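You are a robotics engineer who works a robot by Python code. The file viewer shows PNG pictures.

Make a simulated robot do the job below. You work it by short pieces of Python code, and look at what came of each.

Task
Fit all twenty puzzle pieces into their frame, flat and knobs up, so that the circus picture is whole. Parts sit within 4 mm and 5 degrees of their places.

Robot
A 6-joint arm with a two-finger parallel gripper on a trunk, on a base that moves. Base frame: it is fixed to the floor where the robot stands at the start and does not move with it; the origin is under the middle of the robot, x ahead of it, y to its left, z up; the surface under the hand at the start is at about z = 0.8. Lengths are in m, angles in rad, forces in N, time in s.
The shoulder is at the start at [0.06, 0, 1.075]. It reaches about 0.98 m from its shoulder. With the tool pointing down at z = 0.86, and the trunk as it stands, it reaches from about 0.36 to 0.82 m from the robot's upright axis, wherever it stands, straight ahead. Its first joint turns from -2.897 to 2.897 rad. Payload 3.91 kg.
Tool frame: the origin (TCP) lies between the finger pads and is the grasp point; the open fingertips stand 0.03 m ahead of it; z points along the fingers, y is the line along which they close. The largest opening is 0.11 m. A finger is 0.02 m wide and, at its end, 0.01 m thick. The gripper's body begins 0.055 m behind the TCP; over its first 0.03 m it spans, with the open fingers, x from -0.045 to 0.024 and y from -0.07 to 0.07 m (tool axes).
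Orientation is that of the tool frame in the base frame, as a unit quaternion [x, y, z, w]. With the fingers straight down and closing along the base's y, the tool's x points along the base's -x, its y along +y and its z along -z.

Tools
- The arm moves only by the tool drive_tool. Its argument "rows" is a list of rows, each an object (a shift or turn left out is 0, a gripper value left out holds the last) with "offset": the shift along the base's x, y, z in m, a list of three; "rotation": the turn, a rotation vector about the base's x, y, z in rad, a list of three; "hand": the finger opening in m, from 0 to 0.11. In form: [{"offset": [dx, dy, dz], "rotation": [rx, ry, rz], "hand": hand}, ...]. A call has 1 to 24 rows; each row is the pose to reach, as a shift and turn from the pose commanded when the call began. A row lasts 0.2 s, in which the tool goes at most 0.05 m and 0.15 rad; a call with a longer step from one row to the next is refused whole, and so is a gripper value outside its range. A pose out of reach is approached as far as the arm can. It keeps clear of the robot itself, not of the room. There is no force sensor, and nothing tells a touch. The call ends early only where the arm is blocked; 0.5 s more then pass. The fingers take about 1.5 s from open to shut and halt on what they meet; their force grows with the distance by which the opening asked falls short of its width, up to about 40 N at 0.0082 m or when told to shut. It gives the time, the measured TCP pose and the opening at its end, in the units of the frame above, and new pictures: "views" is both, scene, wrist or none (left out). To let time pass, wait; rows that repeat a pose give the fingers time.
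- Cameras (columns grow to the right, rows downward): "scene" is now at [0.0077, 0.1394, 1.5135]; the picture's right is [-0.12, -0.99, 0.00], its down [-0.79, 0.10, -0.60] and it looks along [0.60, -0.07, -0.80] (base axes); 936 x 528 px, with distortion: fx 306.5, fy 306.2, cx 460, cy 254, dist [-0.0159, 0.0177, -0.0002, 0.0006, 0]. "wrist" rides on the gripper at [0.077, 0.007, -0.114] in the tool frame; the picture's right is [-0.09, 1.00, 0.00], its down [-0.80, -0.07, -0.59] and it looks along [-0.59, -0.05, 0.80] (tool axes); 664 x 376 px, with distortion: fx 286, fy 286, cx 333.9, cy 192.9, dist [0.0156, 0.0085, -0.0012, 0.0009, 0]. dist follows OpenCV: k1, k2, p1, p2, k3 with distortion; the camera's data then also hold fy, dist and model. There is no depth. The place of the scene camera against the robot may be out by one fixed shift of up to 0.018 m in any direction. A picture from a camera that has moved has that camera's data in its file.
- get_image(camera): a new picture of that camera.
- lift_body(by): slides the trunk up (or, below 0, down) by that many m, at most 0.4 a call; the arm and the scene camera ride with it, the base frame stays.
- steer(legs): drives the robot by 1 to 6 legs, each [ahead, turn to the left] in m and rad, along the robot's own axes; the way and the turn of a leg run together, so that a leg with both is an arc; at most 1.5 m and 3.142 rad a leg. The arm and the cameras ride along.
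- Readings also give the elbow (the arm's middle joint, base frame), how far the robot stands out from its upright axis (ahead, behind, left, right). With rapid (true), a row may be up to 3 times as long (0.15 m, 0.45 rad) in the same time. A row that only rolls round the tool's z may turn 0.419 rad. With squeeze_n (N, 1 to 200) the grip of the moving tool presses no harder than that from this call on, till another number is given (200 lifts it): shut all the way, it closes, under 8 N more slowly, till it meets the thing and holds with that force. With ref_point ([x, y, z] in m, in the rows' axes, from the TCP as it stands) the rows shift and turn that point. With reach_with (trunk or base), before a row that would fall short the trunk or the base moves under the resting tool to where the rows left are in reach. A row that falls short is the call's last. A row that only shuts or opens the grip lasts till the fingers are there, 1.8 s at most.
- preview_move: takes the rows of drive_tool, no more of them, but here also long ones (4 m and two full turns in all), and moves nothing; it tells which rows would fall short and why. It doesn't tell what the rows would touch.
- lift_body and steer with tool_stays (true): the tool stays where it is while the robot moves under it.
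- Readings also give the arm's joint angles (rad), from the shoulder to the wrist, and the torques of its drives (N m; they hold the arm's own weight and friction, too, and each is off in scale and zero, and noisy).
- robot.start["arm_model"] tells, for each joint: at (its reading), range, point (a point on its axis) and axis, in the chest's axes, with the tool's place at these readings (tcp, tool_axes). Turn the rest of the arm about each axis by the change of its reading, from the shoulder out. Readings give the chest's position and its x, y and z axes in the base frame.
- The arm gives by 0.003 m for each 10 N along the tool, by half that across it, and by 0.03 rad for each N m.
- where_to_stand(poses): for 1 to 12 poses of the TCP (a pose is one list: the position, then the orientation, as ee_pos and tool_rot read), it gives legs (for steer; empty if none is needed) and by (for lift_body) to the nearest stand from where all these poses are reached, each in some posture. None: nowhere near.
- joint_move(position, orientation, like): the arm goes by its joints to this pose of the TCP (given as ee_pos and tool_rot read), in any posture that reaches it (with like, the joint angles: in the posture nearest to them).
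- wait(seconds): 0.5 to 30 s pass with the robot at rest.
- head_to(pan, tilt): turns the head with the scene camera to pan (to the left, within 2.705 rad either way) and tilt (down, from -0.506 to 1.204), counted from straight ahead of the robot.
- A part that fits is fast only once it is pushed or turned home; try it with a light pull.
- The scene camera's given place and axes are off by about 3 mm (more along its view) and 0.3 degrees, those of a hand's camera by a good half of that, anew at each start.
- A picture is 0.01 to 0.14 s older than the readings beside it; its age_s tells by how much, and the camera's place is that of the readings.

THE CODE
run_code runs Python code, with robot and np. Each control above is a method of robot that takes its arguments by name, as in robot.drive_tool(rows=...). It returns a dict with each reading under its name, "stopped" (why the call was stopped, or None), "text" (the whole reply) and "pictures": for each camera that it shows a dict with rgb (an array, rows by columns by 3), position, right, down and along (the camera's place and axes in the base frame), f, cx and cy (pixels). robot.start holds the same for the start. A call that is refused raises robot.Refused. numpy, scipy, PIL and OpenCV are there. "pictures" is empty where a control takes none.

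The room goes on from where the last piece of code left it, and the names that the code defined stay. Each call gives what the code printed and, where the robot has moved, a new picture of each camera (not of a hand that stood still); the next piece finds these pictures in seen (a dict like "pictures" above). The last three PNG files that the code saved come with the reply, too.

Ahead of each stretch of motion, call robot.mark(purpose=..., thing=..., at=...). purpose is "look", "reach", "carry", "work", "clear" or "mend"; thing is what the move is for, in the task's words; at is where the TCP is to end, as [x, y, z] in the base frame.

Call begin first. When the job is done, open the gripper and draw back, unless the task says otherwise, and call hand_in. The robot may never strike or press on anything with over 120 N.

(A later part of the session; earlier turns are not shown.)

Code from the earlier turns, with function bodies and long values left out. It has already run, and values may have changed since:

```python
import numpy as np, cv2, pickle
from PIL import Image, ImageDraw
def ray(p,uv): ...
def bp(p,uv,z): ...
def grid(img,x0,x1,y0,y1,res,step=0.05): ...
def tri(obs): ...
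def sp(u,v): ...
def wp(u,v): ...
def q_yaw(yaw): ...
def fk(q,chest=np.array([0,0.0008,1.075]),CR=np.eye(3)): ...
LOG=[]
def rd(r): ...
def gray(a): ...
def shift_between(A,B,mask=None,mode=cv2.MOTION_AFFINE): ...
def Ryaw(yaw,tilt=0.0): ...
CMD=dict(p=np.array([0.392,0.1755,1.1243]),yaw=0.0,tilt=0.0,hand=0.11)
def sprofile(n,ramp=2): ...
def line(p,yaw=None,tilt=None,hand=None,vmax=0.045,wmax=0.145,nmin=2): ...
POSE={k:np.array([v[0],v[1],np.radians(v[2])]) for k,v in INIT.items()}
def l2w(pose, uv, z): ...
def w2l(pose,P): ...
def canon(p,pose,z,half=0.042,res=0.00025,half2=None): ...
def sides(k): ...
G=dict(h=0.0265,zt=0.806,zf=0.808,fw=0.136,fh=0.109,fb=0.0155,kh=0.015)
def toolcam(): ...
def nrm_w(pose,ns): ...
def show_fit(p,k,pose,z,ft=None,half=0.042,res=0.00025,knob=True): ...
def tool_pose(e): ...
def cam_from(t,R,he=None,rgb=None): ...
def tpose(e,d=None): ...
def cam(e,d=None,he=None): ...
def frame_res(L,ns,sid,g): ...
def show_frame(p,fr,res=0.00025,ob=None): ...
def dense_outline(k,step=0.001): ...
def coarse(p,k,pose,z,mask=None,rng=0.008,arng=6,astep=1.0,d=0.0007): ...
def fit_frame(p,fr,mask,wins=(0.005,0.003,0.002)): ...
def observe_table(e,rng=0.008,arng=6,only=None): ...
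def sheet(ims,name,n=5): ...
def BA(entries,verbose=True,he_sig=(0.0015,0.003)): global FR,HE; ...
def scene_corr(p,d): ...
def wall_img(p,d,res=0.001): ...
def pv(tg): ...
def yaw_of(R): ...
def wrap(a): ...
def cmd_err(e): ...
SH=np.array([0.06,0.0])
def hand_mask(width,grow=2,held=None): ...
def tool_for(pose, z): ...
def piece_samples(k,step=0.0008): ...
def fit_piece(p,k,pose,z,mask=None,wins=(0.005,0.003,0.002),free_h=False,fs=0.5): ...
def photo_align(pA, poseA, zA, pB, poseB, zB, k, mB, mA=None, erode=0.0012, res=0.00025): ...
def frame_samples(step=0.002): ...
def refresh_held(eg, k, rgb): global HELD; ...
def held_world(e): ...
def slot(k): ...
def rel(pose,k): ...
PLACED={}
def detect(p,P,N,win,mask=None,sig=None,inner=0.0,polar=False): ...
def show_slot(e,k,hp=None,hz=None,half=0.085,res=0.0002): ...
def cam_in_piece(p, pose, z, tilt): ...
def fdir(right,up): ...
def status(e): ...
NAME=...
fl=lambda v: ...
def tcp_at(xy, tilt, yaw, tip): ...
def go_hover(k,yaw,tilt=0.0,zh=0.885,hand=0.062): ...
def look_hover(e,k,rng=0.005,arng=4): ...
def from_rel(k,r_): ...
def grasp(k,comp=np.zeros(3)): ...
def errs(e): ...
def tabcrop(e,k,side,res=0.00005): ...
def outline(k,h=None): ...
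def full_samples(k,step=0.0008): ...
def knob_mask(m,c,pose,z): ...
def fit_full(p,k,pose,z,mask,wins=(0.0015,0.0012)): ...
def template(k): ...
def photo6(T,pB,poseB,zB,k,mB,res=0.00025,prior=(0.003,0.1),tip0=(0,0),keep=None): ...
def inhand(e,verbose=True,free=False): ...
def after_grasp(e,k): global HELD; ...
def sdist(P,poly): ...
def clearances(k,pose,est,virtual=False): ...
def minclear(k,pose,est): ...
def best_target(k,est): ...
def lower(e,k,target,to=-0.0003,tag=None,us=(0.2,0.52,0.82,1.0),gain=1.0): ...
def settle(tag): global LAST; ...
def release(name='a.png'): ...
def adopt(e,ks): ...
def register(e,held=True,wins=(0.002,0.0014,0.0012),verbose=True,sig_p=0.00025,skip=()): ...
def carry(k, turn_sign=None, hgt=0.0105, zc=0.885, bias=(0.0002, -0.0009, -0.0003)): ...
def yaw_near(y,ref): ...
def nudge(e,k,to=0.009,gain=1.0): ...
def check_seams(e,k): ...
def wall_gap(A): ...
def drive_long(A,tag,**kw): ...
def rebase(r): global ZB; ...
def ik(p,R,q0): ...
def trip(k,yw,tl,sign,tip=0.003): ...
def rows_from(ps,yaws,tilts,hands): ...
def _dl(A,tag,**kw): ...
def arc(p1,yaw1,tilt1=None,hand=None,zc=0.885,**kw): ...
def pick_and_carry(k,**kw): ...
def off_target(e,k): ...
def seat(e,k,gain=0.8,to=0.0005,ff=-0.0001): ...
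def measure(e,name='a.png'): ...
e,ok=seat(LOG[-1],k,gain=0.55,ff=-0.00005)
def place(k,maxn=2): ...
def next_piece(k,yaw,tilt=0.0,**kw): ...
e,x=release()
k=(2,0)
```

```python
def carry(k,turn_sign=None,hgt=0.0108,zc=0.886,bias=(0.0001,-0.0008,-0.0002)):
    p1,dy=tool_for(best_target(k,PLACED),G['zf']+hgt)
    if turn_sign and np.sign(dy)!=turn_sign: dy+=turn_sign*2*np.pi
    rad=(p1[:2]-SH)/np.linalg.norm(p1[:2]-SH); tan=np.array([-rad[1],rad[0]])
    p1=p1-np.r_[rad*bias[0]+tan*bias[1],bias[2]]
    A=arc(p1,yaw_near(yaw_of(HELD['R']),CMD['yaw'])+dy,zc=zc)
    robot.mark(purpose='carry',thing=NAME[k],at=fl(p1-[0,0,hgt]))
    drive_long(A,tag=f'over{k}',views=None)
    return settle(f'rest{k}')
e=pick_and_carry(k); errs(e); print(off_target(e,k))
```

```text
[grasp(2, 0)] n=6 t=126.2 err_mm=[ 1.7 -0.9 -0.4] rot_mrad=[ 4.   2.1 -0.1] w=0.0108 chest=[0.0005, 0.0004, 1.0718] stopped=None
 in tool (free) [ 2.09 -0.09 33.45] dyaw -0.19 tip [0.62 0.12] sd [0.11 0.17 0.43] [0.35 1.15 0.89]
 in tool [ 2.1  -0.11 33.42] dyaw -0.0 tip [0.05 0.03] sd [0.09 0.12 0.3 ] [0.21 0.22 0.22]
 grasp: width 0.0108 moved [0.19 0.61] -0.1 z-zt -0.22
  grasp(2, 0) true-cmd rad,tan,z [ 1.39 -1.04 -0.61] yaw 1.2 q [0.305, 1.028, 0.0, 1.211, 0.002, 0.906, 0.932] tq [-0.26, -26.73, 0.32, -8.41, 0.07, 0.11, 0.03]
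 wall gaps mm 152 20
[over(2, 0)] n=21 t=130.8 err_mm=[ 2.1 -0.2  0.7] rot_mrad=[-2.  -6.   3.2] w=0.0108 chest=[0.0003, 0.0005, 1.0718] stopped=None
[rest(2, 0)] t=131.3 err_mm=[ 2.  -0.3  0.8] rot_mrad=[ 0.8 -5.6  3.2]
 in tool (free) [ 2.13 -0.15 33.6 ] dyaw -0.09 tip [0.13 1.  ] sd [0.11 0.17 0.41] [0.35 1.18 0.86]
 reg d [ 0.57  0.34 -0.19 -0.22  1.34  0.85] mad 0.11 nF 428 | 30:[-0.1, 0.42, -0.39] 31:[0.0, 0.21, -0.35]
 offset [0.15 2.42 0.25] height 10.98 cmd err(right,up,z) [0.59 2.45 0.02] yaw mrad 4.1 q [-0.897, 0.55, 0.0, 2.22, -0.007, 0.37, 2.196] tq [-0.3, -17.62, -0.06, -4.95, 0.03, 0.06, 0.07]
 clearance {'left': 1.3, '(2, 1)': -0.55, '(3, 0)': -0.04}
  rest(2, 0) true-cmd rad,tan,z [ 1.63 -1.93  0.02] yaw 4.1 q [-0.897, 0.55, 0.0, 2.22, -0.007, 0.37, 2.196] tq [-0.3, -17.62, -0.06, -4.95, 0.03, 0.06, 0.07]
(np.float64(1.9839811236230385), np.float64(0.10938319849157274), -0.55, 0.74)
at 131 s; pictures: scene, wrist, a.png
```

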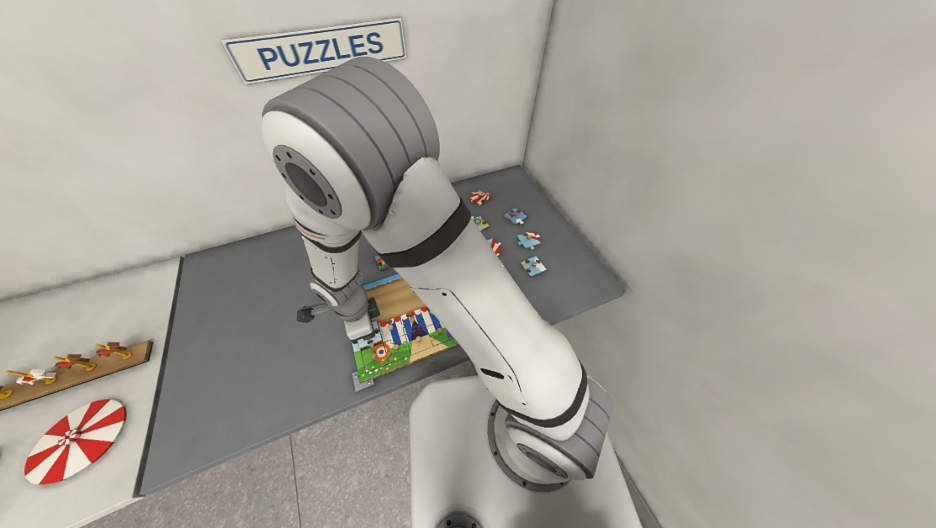

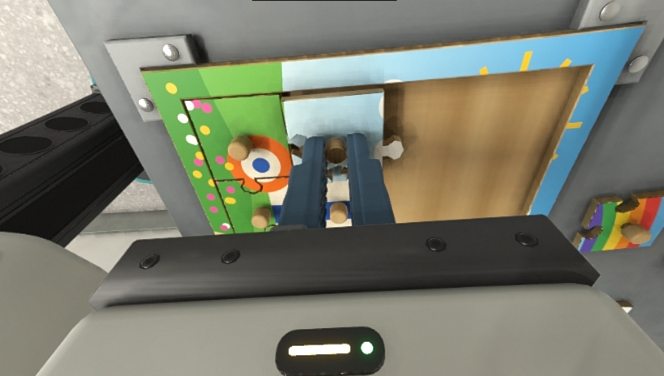

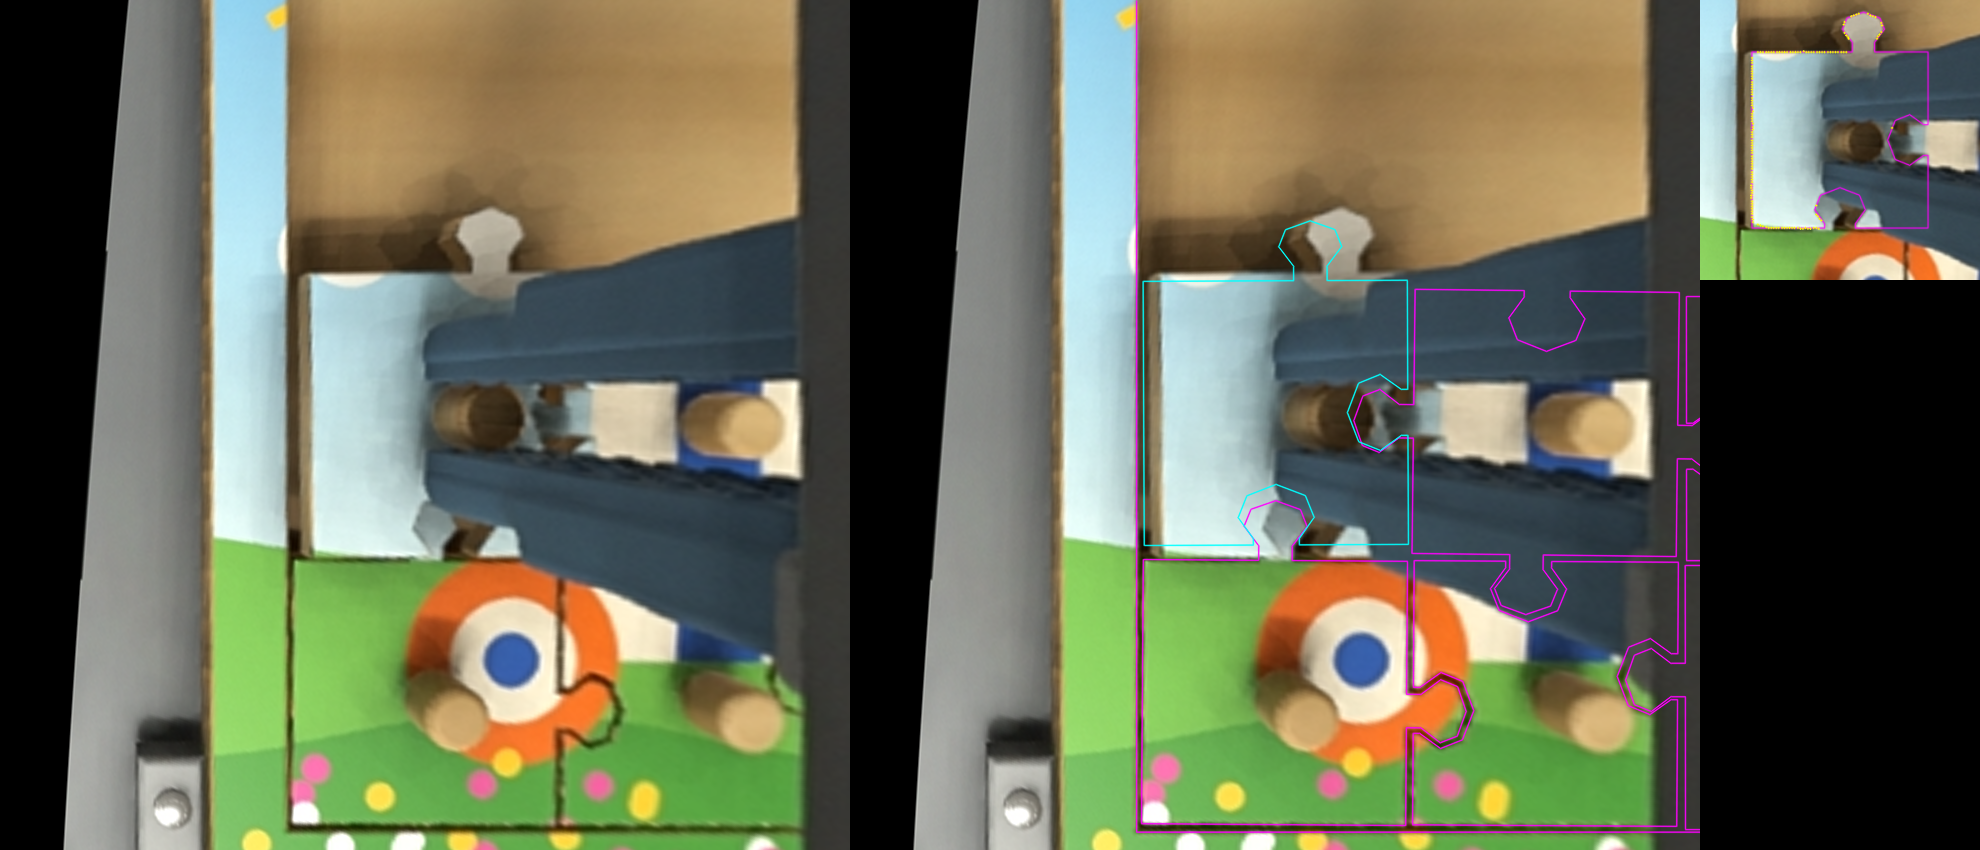

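```python
print(k)
ok=place(k)
print(ok)
```

```text
(2, 0)
 off 1.98 mm, turn 0.11 mm, clearance -0.55 (best 0.74)
 target [0.03 0.44 0.04] {'left': 1.27, '(2, 1)': 0.74, '(3, 0)': 0.92}
 correction rad,tan,z [-1.28  1.06 -1.28] deg -0.17
[near(2, 0)] n=2 t=131.8 err_mm=[3.1 0.2 0.1] rot_mrad=[-2.4 -3.2 -3.8] w=0.0108 chest=[0.0003, 0.0005, 1.0718] stopped=None
[rest2(2, 0)] t=132.3 err_mm=[ 3.   0.2 -0.1] rot_mrad=[-2.4 -3.2 -1. ]
 in tool (free) [ 2.06 -0.12 33.8 ] dyaw -0.13 tip [0.08 0.85] sd [0.12 0.18 0.44] [0.36 1.3  0.91]
 reg d [ 0.18 -0.2  -0.5  -0.17  1.53 -0.52] mad 0.11 nF 428 | 30:[-0.07, 0.44, -0.41] 31:[0.04, 0.22, -0.39]
 offset [ 1.03  0.56 -0.29] height 9.28 cmd err(right,up,z) [ 1.53  2.24 -0.34] yaw mrad -2.0 q [-0.897, 0.552, 0.0, 2.225, -0.007, 0.363, 2.206] tq [0.33, -16.52, 0.25, -4.97, 0.01, 0.0, 0.07]
 off 0.98 mm, turn 0.18 mm, clearance 0.09 (best 0.76)
 target [0.05 0.45 0.06] {'left': 1.28, '(2, 1)': 0.76, '(3, 0)': 0.88}
 correction rad,tan,z [0.33 0.56 0.  ] deg 0.23
[near(2, 0)] n=2 t=132.9 err_mm=[ 1.  -0.5  0.1] rot_mrad=[ 0.4 -2.8  2.2] w=0.0108 chest=[0.0002, 0.0005, 1.0718] stopped=None
[rest2(2, 0)] t=133.4 err_mm=[ 1.  -0.5  0.1] rot_mrad=[ 0.4 -2.8  3.4]
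 in tool (free) [ 2.05 -0.12 33.78] dyaw -0.14 tip [0.15 0.75] sd [0.12 0.18 0.44] [0.36 1.33 0.93]
 reg d [ 0.5  -0.15 -0.53 -0.05  1.25 -0.48] mad 0.1 nF 427 | 30:[-0.05, 0.45, -0.39] 31:[0.09, 0.21, -0.38]
 offset [ 0.62 -0.27  0.19] height 9.05 cmd err(right,up,z) [ 1.77  1.53 -0.58] yaw mrad 2.7 q [-0.901, 0.552, 0.0, 2.227, -0.007, 0.361, 2.199] tq [0.08, -17.26, 0.28, -5.07, 0.03, -0.01, 0.03]
 off 0.92 mm, turn 0.08 mm, clearance 0.01 (best 0.76)
not aligned
False
at 133 s; pictures: scene, wrist, a.png
```

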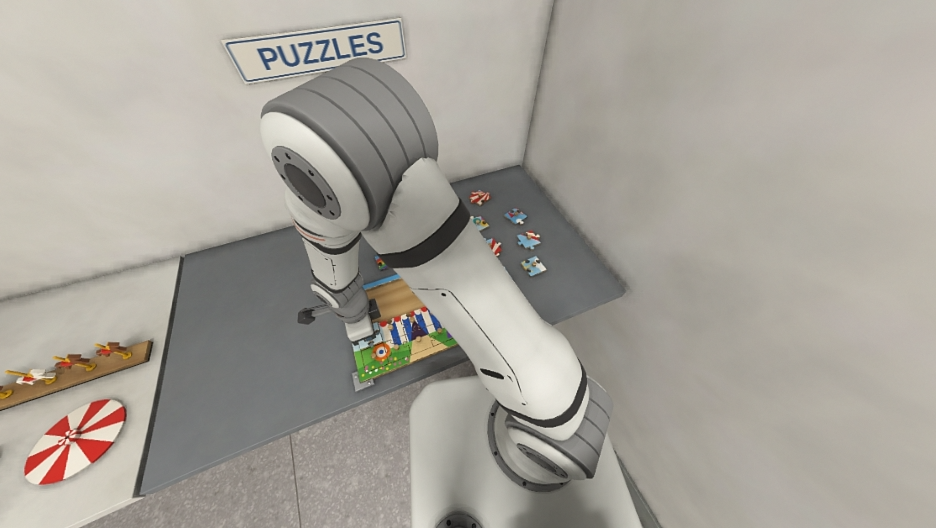

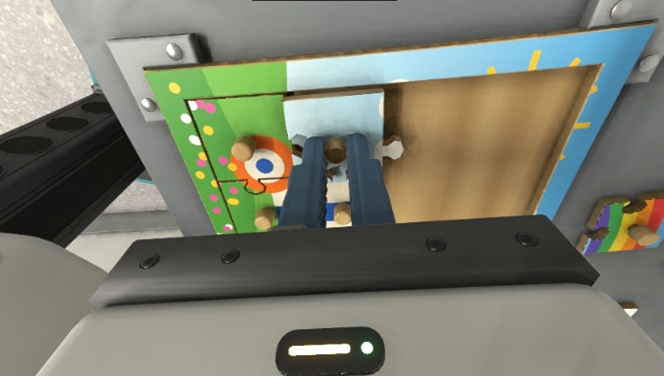

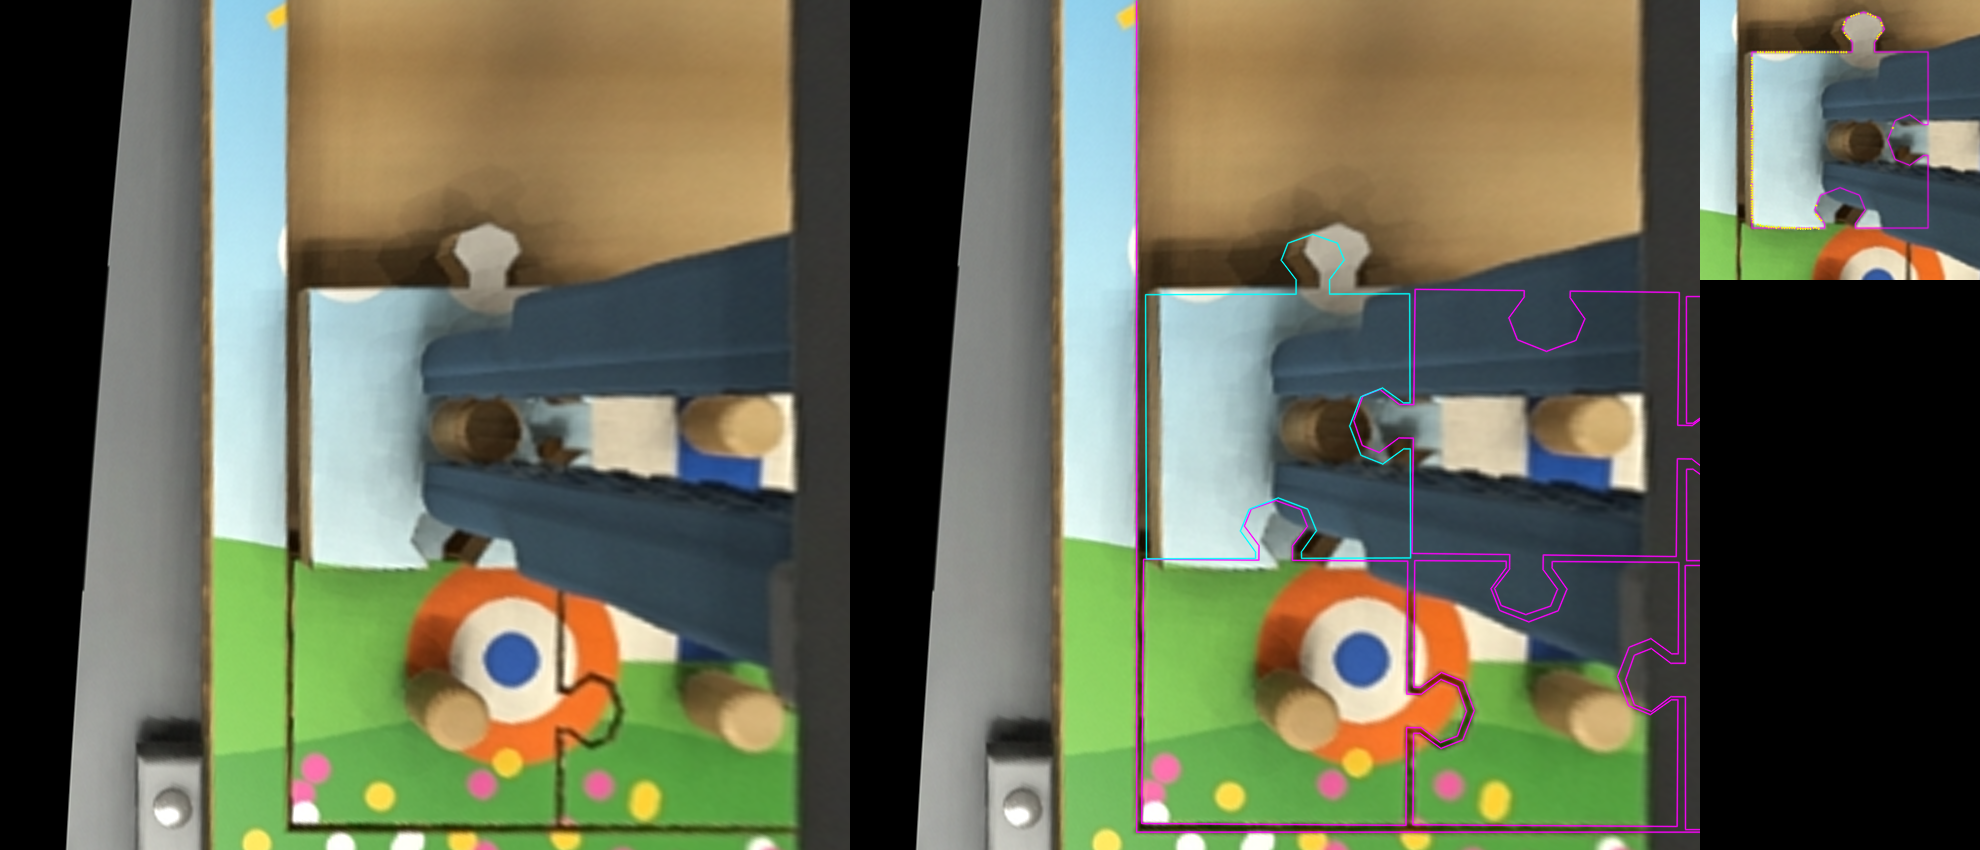

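```python
import inspect
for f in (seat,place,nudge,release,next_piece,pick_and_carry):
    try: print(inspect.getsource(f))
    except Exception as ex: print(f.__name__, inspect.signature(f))
r=seat(LOG[-1],k,gain=0.55)
print(type(r))
```

```text
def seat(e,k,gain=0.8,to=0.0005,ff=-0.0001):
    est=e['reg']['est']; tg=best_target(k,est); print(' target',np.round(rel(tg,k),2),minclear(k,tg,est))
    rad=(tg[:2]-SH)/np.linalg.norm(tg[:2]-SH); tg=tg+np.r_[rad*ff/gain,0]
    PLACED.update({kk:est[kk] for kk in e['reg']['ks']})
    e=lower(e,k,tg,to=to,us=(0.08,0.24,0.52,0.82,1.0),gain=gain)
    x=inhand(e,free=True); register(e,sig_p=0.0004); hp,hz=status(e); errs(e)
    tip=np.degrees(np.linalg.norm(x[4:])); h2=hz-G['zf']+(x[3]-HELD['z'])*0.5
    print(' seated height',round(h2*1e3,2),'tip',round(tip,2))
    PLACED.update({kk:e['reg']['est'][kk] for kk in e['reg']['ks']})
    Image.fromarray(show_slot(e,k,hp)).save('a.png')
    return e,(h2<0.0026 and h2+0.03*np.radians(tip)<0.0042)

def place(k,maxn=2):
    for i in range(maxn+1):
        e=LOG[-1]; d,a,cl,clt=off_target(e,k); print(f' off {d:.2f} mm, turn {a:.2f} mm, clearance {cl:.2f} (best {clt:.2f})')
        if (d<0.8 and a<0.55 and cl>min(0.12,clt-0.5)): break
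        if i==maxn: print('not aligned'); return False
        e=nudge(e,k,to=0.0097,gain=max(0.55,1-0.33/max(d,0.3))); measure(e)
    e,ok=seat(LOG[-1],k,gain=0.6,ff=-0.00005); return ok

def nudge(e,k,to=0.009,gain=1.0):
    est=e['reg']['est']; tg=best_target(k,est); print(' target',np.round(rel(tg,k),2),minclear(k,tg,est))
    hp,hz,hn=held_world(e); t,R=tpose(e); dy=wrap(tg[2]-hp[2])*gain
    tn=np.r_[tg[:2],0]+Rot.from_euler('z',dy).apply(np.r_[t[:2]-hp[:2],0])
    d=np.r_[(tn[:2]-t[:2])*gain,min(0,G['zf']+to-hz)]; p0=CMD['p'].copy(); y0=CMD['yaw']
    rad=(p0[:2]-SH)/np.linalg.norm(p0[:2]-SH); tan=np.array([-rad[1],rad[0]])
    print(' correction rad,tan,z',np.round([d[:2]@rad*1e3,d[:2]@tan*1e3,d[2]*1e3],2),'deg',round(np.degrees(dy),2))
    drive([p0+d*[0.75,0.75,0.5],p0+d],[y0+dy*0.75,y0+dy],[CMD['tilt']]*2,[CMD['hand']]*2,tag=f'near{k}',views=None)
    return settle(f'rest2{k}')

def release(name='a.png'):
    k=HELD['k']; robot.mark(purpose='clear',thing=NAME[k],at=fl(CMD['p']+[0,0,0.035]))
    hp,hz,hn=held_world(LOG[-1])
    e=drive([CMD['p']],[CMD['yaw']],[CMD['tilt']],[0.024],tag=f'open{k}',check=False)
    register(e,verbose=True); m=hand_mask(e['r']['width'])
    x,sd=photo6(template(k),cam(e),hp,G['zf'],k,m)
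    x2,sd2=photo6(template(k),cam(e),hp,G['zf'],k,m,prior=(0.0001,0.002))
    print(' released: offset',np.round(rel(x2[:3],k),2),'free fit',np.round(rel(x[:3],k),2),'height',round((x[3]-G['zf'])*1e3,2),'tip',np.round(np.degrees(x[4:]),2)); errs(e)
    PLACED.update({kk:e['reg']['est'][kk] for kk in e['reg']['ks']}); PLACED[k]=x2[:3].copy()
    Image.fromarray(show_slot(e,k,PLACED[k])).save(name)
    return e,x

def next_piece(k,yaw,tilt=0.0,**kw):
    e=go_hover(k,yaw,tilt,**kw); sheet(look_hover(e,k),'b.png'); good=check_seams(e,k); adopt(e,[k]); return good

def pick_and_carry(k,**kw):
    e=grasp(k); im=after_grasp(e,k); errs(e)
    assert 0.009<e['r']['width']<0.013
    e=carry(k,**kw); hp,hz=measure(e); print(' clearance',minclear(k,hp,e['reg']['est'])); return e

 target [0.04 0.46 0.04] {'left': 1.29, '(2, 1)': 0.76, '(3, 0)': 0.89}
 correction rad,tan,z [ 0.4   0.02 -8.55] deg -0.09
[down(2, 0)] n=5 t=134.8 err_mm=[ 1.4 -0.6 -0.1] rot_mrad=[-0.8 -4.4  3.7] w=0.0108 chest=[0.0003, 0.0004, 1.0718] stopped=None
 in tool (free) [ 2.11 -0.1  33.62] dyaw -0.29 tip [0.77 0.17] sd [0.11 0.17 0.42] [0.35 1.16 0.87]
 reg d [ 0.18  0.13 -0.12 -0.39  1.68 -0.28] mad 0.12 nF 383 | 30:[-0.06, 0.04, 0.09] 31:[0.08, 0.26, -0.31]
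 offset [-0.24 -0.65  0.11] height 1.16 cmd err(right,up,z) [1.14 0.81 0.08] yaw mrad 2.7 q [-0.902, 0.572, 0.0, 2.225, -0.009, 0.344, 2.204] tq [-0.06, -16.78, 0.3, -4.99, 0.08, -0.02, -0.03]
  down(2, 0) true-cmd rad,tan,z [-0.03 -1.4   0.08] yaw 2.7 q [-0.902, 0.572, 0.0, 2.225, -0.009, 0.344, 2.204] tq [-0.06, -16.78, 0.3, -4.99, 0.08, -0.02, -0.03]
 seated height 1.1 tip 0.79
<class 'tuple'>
at 135 s; pictures: scene, wrist, a.png
```

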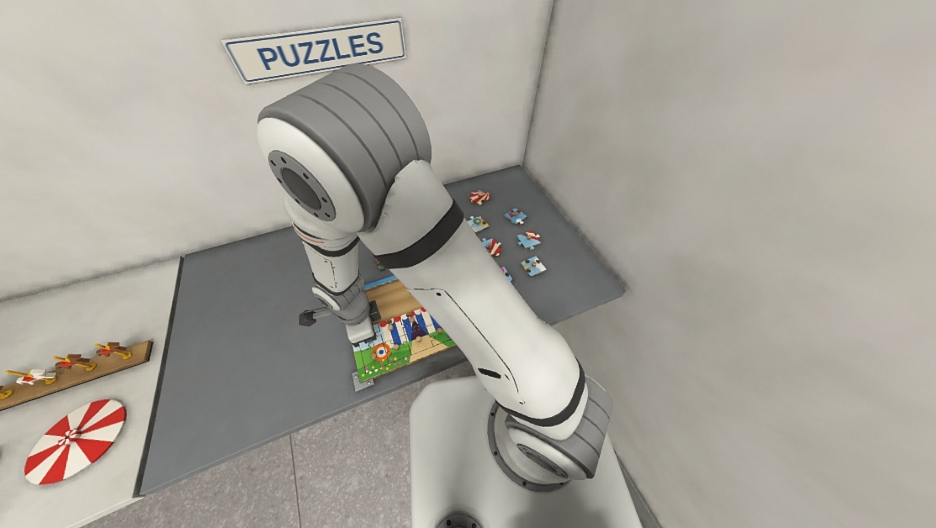

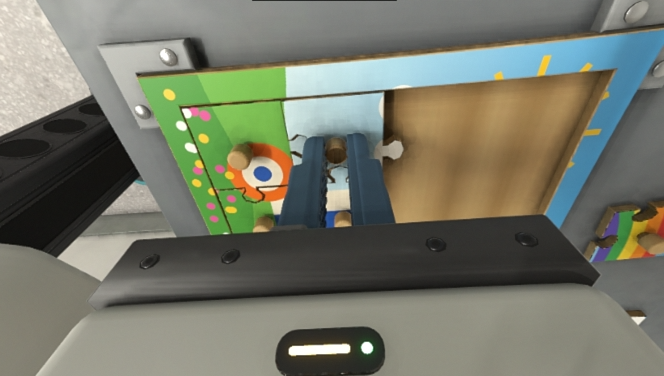

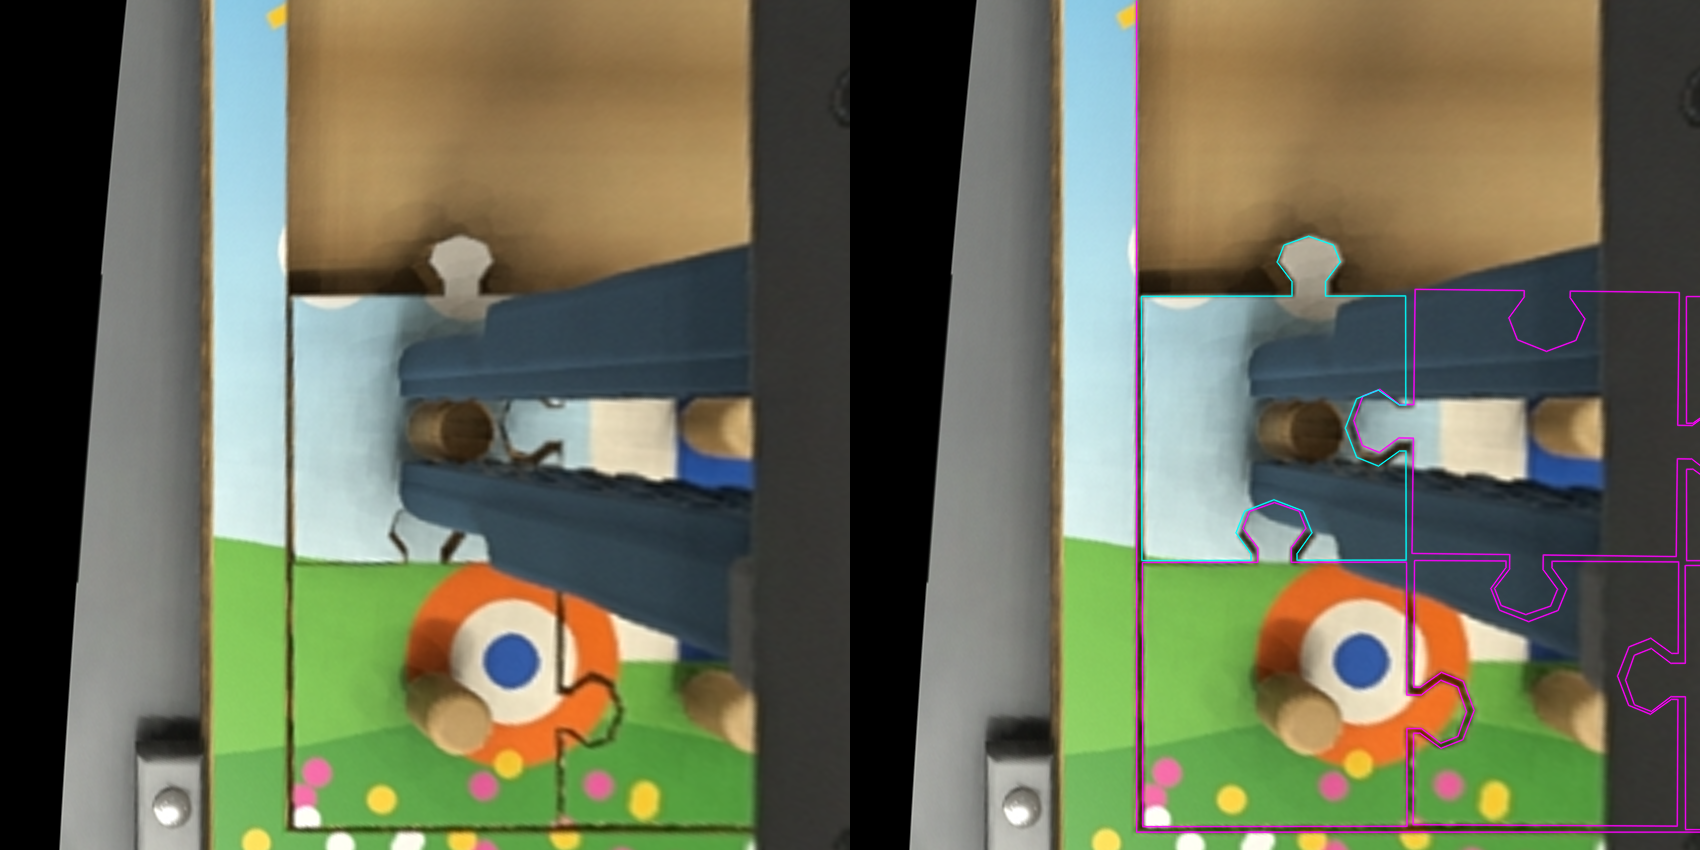

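```python
print({kk:np.round([v[0],v[1],np.degrees(v[2])],3).tolist() for kk,v in POSE.items() if kk not in PLACED})
```

```text
{(2, 0): [0.703, -0.201, 18.827], (2, 4): [0.653, 0.003, -65.239], (1, 0): [0.473, -0.13, 108.719], (1, 1): [0.572, -0.141, 105.547], (1, 2): [0.774, -0.023, -52.438], (1, 3): [0.556, -0.017, 109.141], (1, 4): [0.448, -0.029, -161.326], (0, 0): [0.75, 0.276, 185.959], (0, 1): [0.616, 0.165, 105.59], (0, 2): [0.673, -0.125, 123.0], (0, 3): [0.648, 0.277, -98.278], (0, 4): [0.546, 0.289, 20.692]}
at 135 s; pictures: none, as the robot has not moved
```

```python
e,x=release(); assert abs(x[3]-G['zf'])<0.0015
k=(2,4); good=next_piece(k,POSE[k][2]); print(good)
```

```text
[open(2, 0)] n=1 t=135.3 err_mm=[ 1.5 -0.5 -0.3] rot_mrad=[-0.8 -4.4  3.7] w=0.0237 chest=[0.0003, 0.0005, 1.0718] stopped=None
 reg d [ 0.14  0.1  -0.12 -0.4   1.6   0.02] mad 0.12 nF 382 | 30:[-0.02, 0.01, 0.16] 31:[0.09, 0.25, -0.27]
 released: offset [-0.3  -0.52  0.08] free fit [-0.14 -0.5  -0.03] height -0.43 tip [-0.01  0.41]
  open(2, 0) true-cmd rad,tan,z [ 0.06 -1.41 -0.16] yaw 3.1 q [-0.902, 0.572, 0.0, 2.225, -0.009, 0.344, 2.204] tq [0.14, -16.98, 0.17, -4.8, 0.11, 0.03, 0.01]
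[hover(2, 4)] n=15 t=138.9 err_mm=[ 1.   0.1 -2.9] rot_mrad=[ 5.5  1.2 -1.9] w=0.0619 chest=[0.0003, 0.0004, 1.0718] stopped=None
  hover(2, 4) (1, 0) [ 474.1 -128.2] 108.5 mad 0.1 [39, 42, 42, 63] sc 84 ppm 1.32
  hover(2, 4) (1, 3) [556.8 -16.2] 109.1 mad 0.1 [41, 44, 43, 44] sc 75 ppm 1.59
  hover(2, 4) (2, 4) [653.8   4.2] -65.1 mad 0.09 [42, 63, 41, 44] sc 80 ppm 1.45
 seams (model, seen) [(7.0, 7.0), (7.0, 7.0), (0.0, 0.0)]
True
at 139 s; pictures: scene, wrist, a.png, b.png
```

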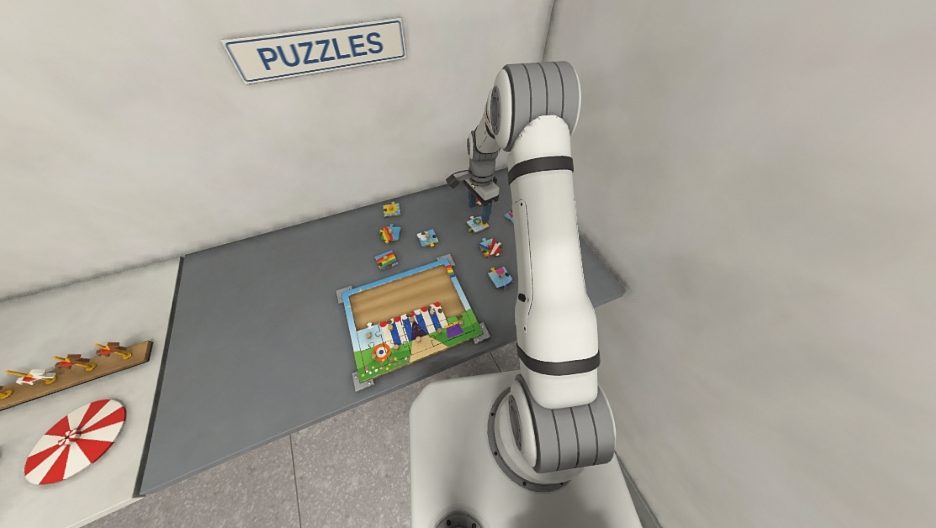

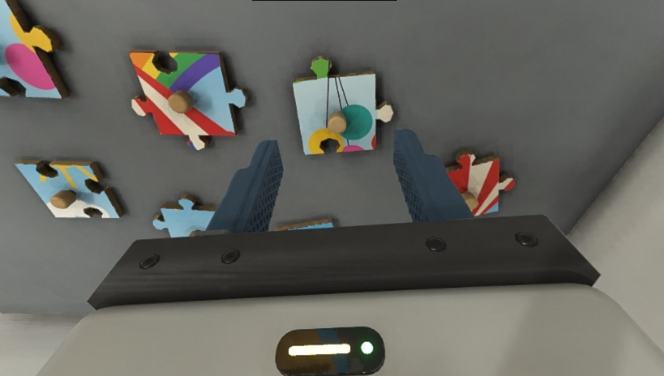

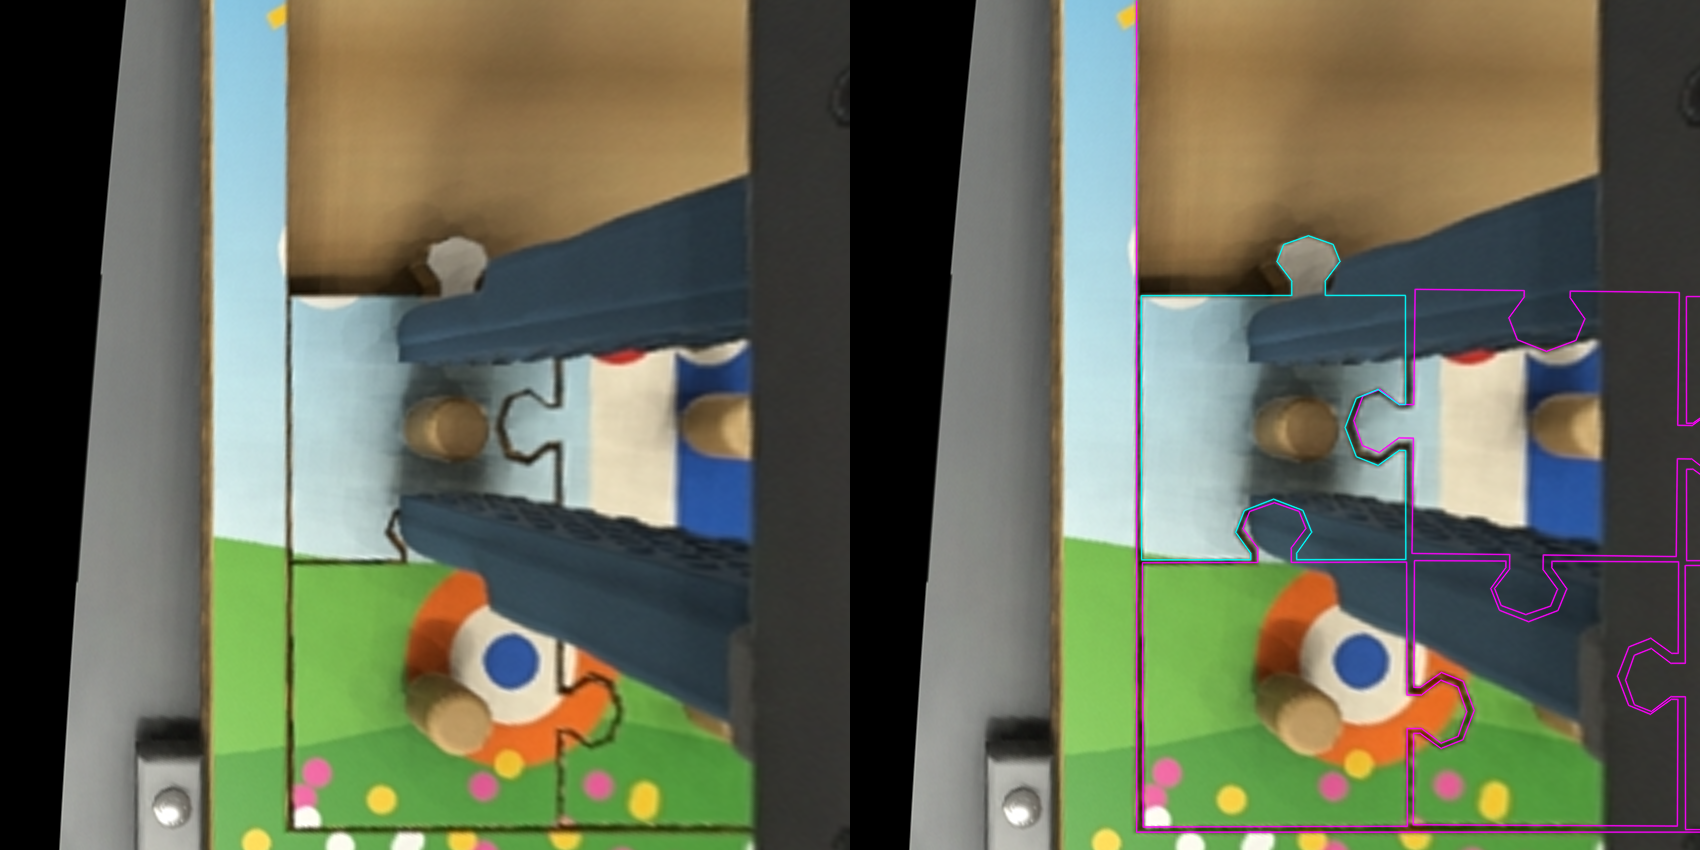

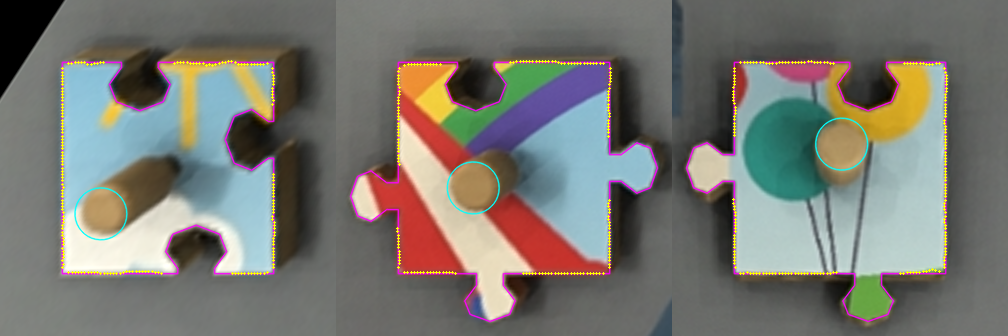

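```python
e=pick_and_carry(k); print(off_target(e,k))
```

```text
[grasp(2, 4)] n=6 t=141.5 err_mm=[ 0.2 -1.2 -1.8] rot_mrad=[ 4.4 -0.5 -1.9] w=0.0108 chest=[0.0004, 0.0004, 1.0718] stopped=None
 in tool (free) [ 0.8  -0.11 31.65] dyaw 0.02 tip [-0.24  0.19] sd [0.06 0.12 0.29] [0.12 0.45 0.43]
 in tool [ 0.79 -0.11 31.63] dyaw 0.01 tip [-0.03  0.04] sd [0.05 0.1  0.24] [0.11 0.2  0.2 ]
 grasp: width 0.0108 moved [-0.6  -0.51] 0.14 z-zt -0.05
  grasp(2, 4) true-cmd rad,tan,z [-0.16 -1.24 -2.22] yaw -2.3 q [-0.005, 0.859, 0.0, 1.587, 0.003, 0.698, 1.141] tq [-0.34, -24.0, 0.49, -7.06, -0.04, 0.06, 0.13]
[over(2, 4)] n=14 t=144.7 err_mm=[ 1.2 -2.3 -2. ] rot_mrad=[0.9 8.2 2.1] w=0.0108 chest=[0.0006, 0.0005, 1.0718] stopped=None
[rest(2, 4)] t=145.2 err_mm=[ 1.1 -2.4 -1.6] rot_mrad=[1.2 6.2 2.1]
 in tool (free) [ 0.52 -0.1  32.29] dyaw 0.1 tip [-0.47 -0.29] sd [0.06 0.12 0.3 ] [0.12 0.49 0.44]
 reg d [ 0.12  0.79  0.54 -0.08  0.58 -1.79] mad 0.13 nF 107 | 31:[0.07, 0.19, -0.22] 32:[0.16, -0.72, 0.02] 33:[0.11, 0.27, 0.46] 34:[0.26, 0.51, -0.45] 22:[0.34, -0.58, 0.03] 21:[-0.06, 0.18, -0.31] 23:[0.34, 0.22, 0.59]
 offset [0.71 0.83 0.12] height 9.67 cmd err(right,up,z) [ 1.43  0.56 -1.12] yaw mrad -0.5 q [-0.347, 0.471, 0.0, 2.447, 0.01, 0.229, 0.072] tq [0.05, -14.72, 0.09, -3.82, -0.03, 0.05, 0.05]
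 clearance {'right': 0.5, '(2, 3)': 0.58, '(3, 4)': 0.63}
(np.float64(0.6390735140900717), np.float64(0.03370167538374602), 0.5, 0.74)
at 145 s; pictures: scene, wrist, a.png
```

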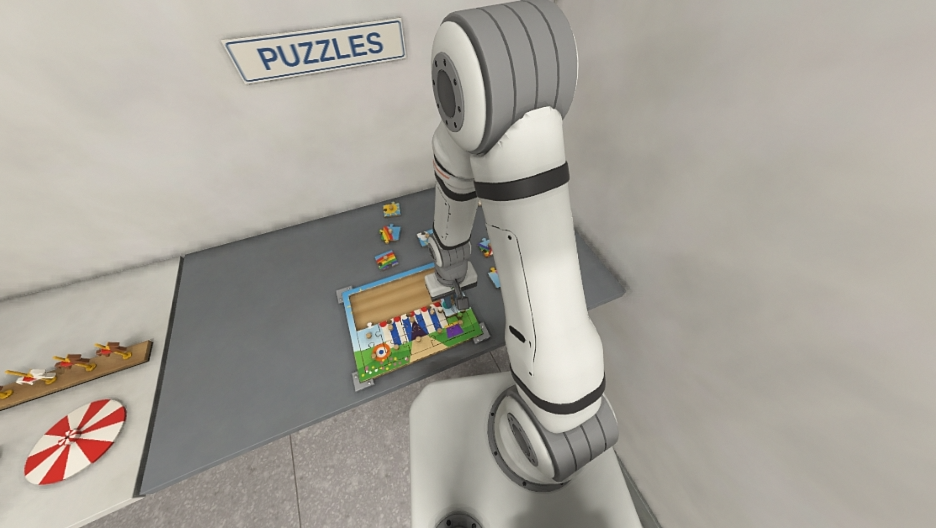

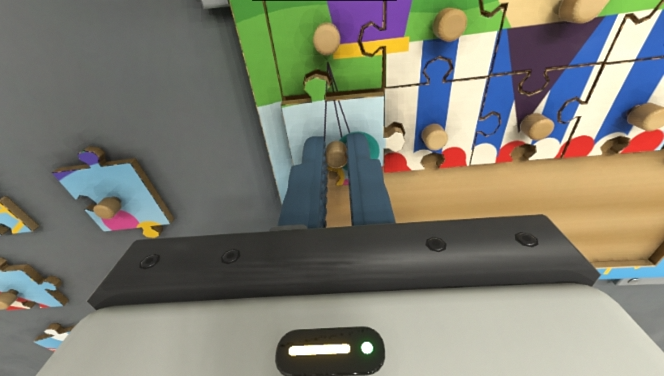

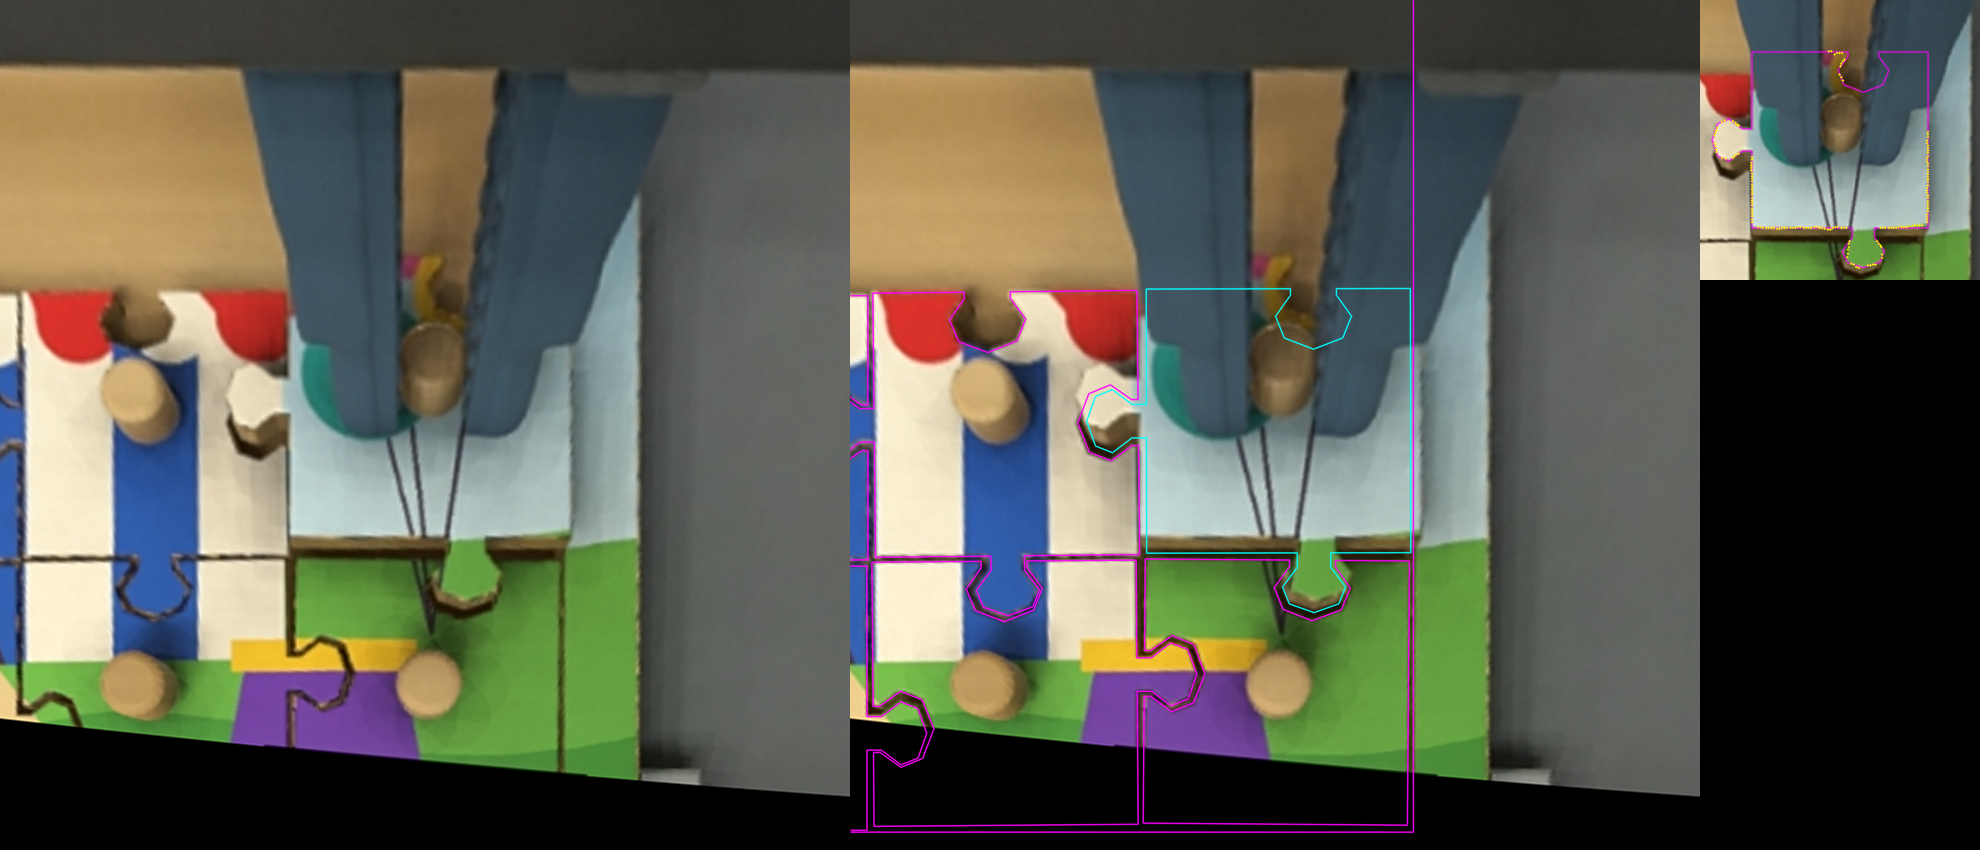

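```python
ok=place(k); print(ok)
if ok:
    e,x=release(); assert abs(x[3]-G['zf'])<0.0015
    k=(1,4); good=next_piece(k,POSE[k][2]+np.pi/2); print(good)
```

```text
off 0.64 mm, turn 0.03 mm, clearance 0.50 (best 0.74)
 target [0.24 0.39 0.05] {'right': 1.0, '(2, 3)': 0.91, '(3, 4)': 0.74}
 correction rad,tan,z [-0.29  0.3  -9.17] deg -0.04
[down(2, 4)] n=5 t=146.4 err_mm=[ 1.9 -0.4 -0.6] rot_mrad=[1.2 6.2 2.8] w=0.0108 chest=[0.0004, 0.0005, 1.0718] stopped=None
 in tool (free) [ 0.69 -0.1  32.01] dyaw 0.06 tip [-0.54 -0.04] sd [0.06 0.12 0.29] [0.12 0.47 0.43]
 reg d [-0.32 -0.49  0.29 -0.19  0.4  -1.25] mad 0.12 nF 96 | 32:[-0.02, -0.66, 0.04] 33:[-0.08, 0.3, 0.51] 34:[0.2, 0.5, -0.62] 22:[0.14, -0.53, 0.02] 21:[-0.3, 0.16, -0.18] 23:[0.25, 0.26, 0.62]
 offset [0.2  0.46 0.1 ] height 0.93 cmd err(right,up,z) [ 1.17  0.51 -0.69] yaw mrad -0.1 q [-0.349, 0.501, 0.0, 2.445, 0.012, 0.201, 0.073] tq [0.08, -15.41, 0.35, -3.65, -0.04, 0.05, 0.1]
  down(2, 4) true-cmd rad,tan,z [ 0.41 -1.21 -0.69] yaw -0.1 q [-0.349, 0.501, 0.0, 2.445, 0.012, 0.201, 0.073] tq [0.08, -15.41, 0.35, -3.65, -0.04, 0.05, 0.1]
 seated height 0.85 tip 0.54
True
[open(2, 4)] n=1 t=147.0 err_mm=[ 2.  -0.4 -0.8] rot_mrad=[1.2 6.2 2.8] w=0.0237 chest=[0.0003, 0.0004, 1.0718] stopped=None
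 reg d [-0.33 -0.47 -0.3  -0.76  0.56 -1.36] mad 0.12 nF 84 | 32:[-0.1, -0.69, 0.09] 33:[-0.12, 0.32, 0.51] 34:[0.19, 0.48, -0.6] 22:[0.05, -0.53, 0.04] 21:[-0.37, 0.13, -0.16] 23:[0.18, 0.3, 0.67]
 released: offset [ 0.28  0.51 -0.15] free fit [ 0.28  0.44 -0.14] height 0.18 tip [ 0.28 -0.02]
  open(2, 4) true-cmd rad,tan,z [ 0.5  -1.22 -1.48] yaw -0.2 q [-0.349, 0.501, 0.0, 2.445, 0.01, 0.201, 0.073] tq [0.08, -14.61, 0.5, -3.57, 0.0, 0.06, 0.06]
[hover(1, 4)] n=13 t=150.1 err_mm=[ 0.2 -0.9 -0.7] rot_mrad=[2.8 0.5 5.1] w=0.0619 chest=[0.0002, 0.0003, 1.0718] stopped=None
  hover(1, 4) (1, 3) [555.4 -16.4] 109.4 mad 0.11 [33, 44, 33, 30] sc 67 ppm 1.5
  hover(1, 4) (1, 4) [447.2 -28.4] -161.4 mad 0.09 [38, 63, 44, 39] sc 77 ppm 1.46
 seams (model, seen) [(3.5, 3.5), (7.0, 7.0), (0.0, 0.0)]
True
at 150 s; pictures: scene, wrist, a.png, b.png
```

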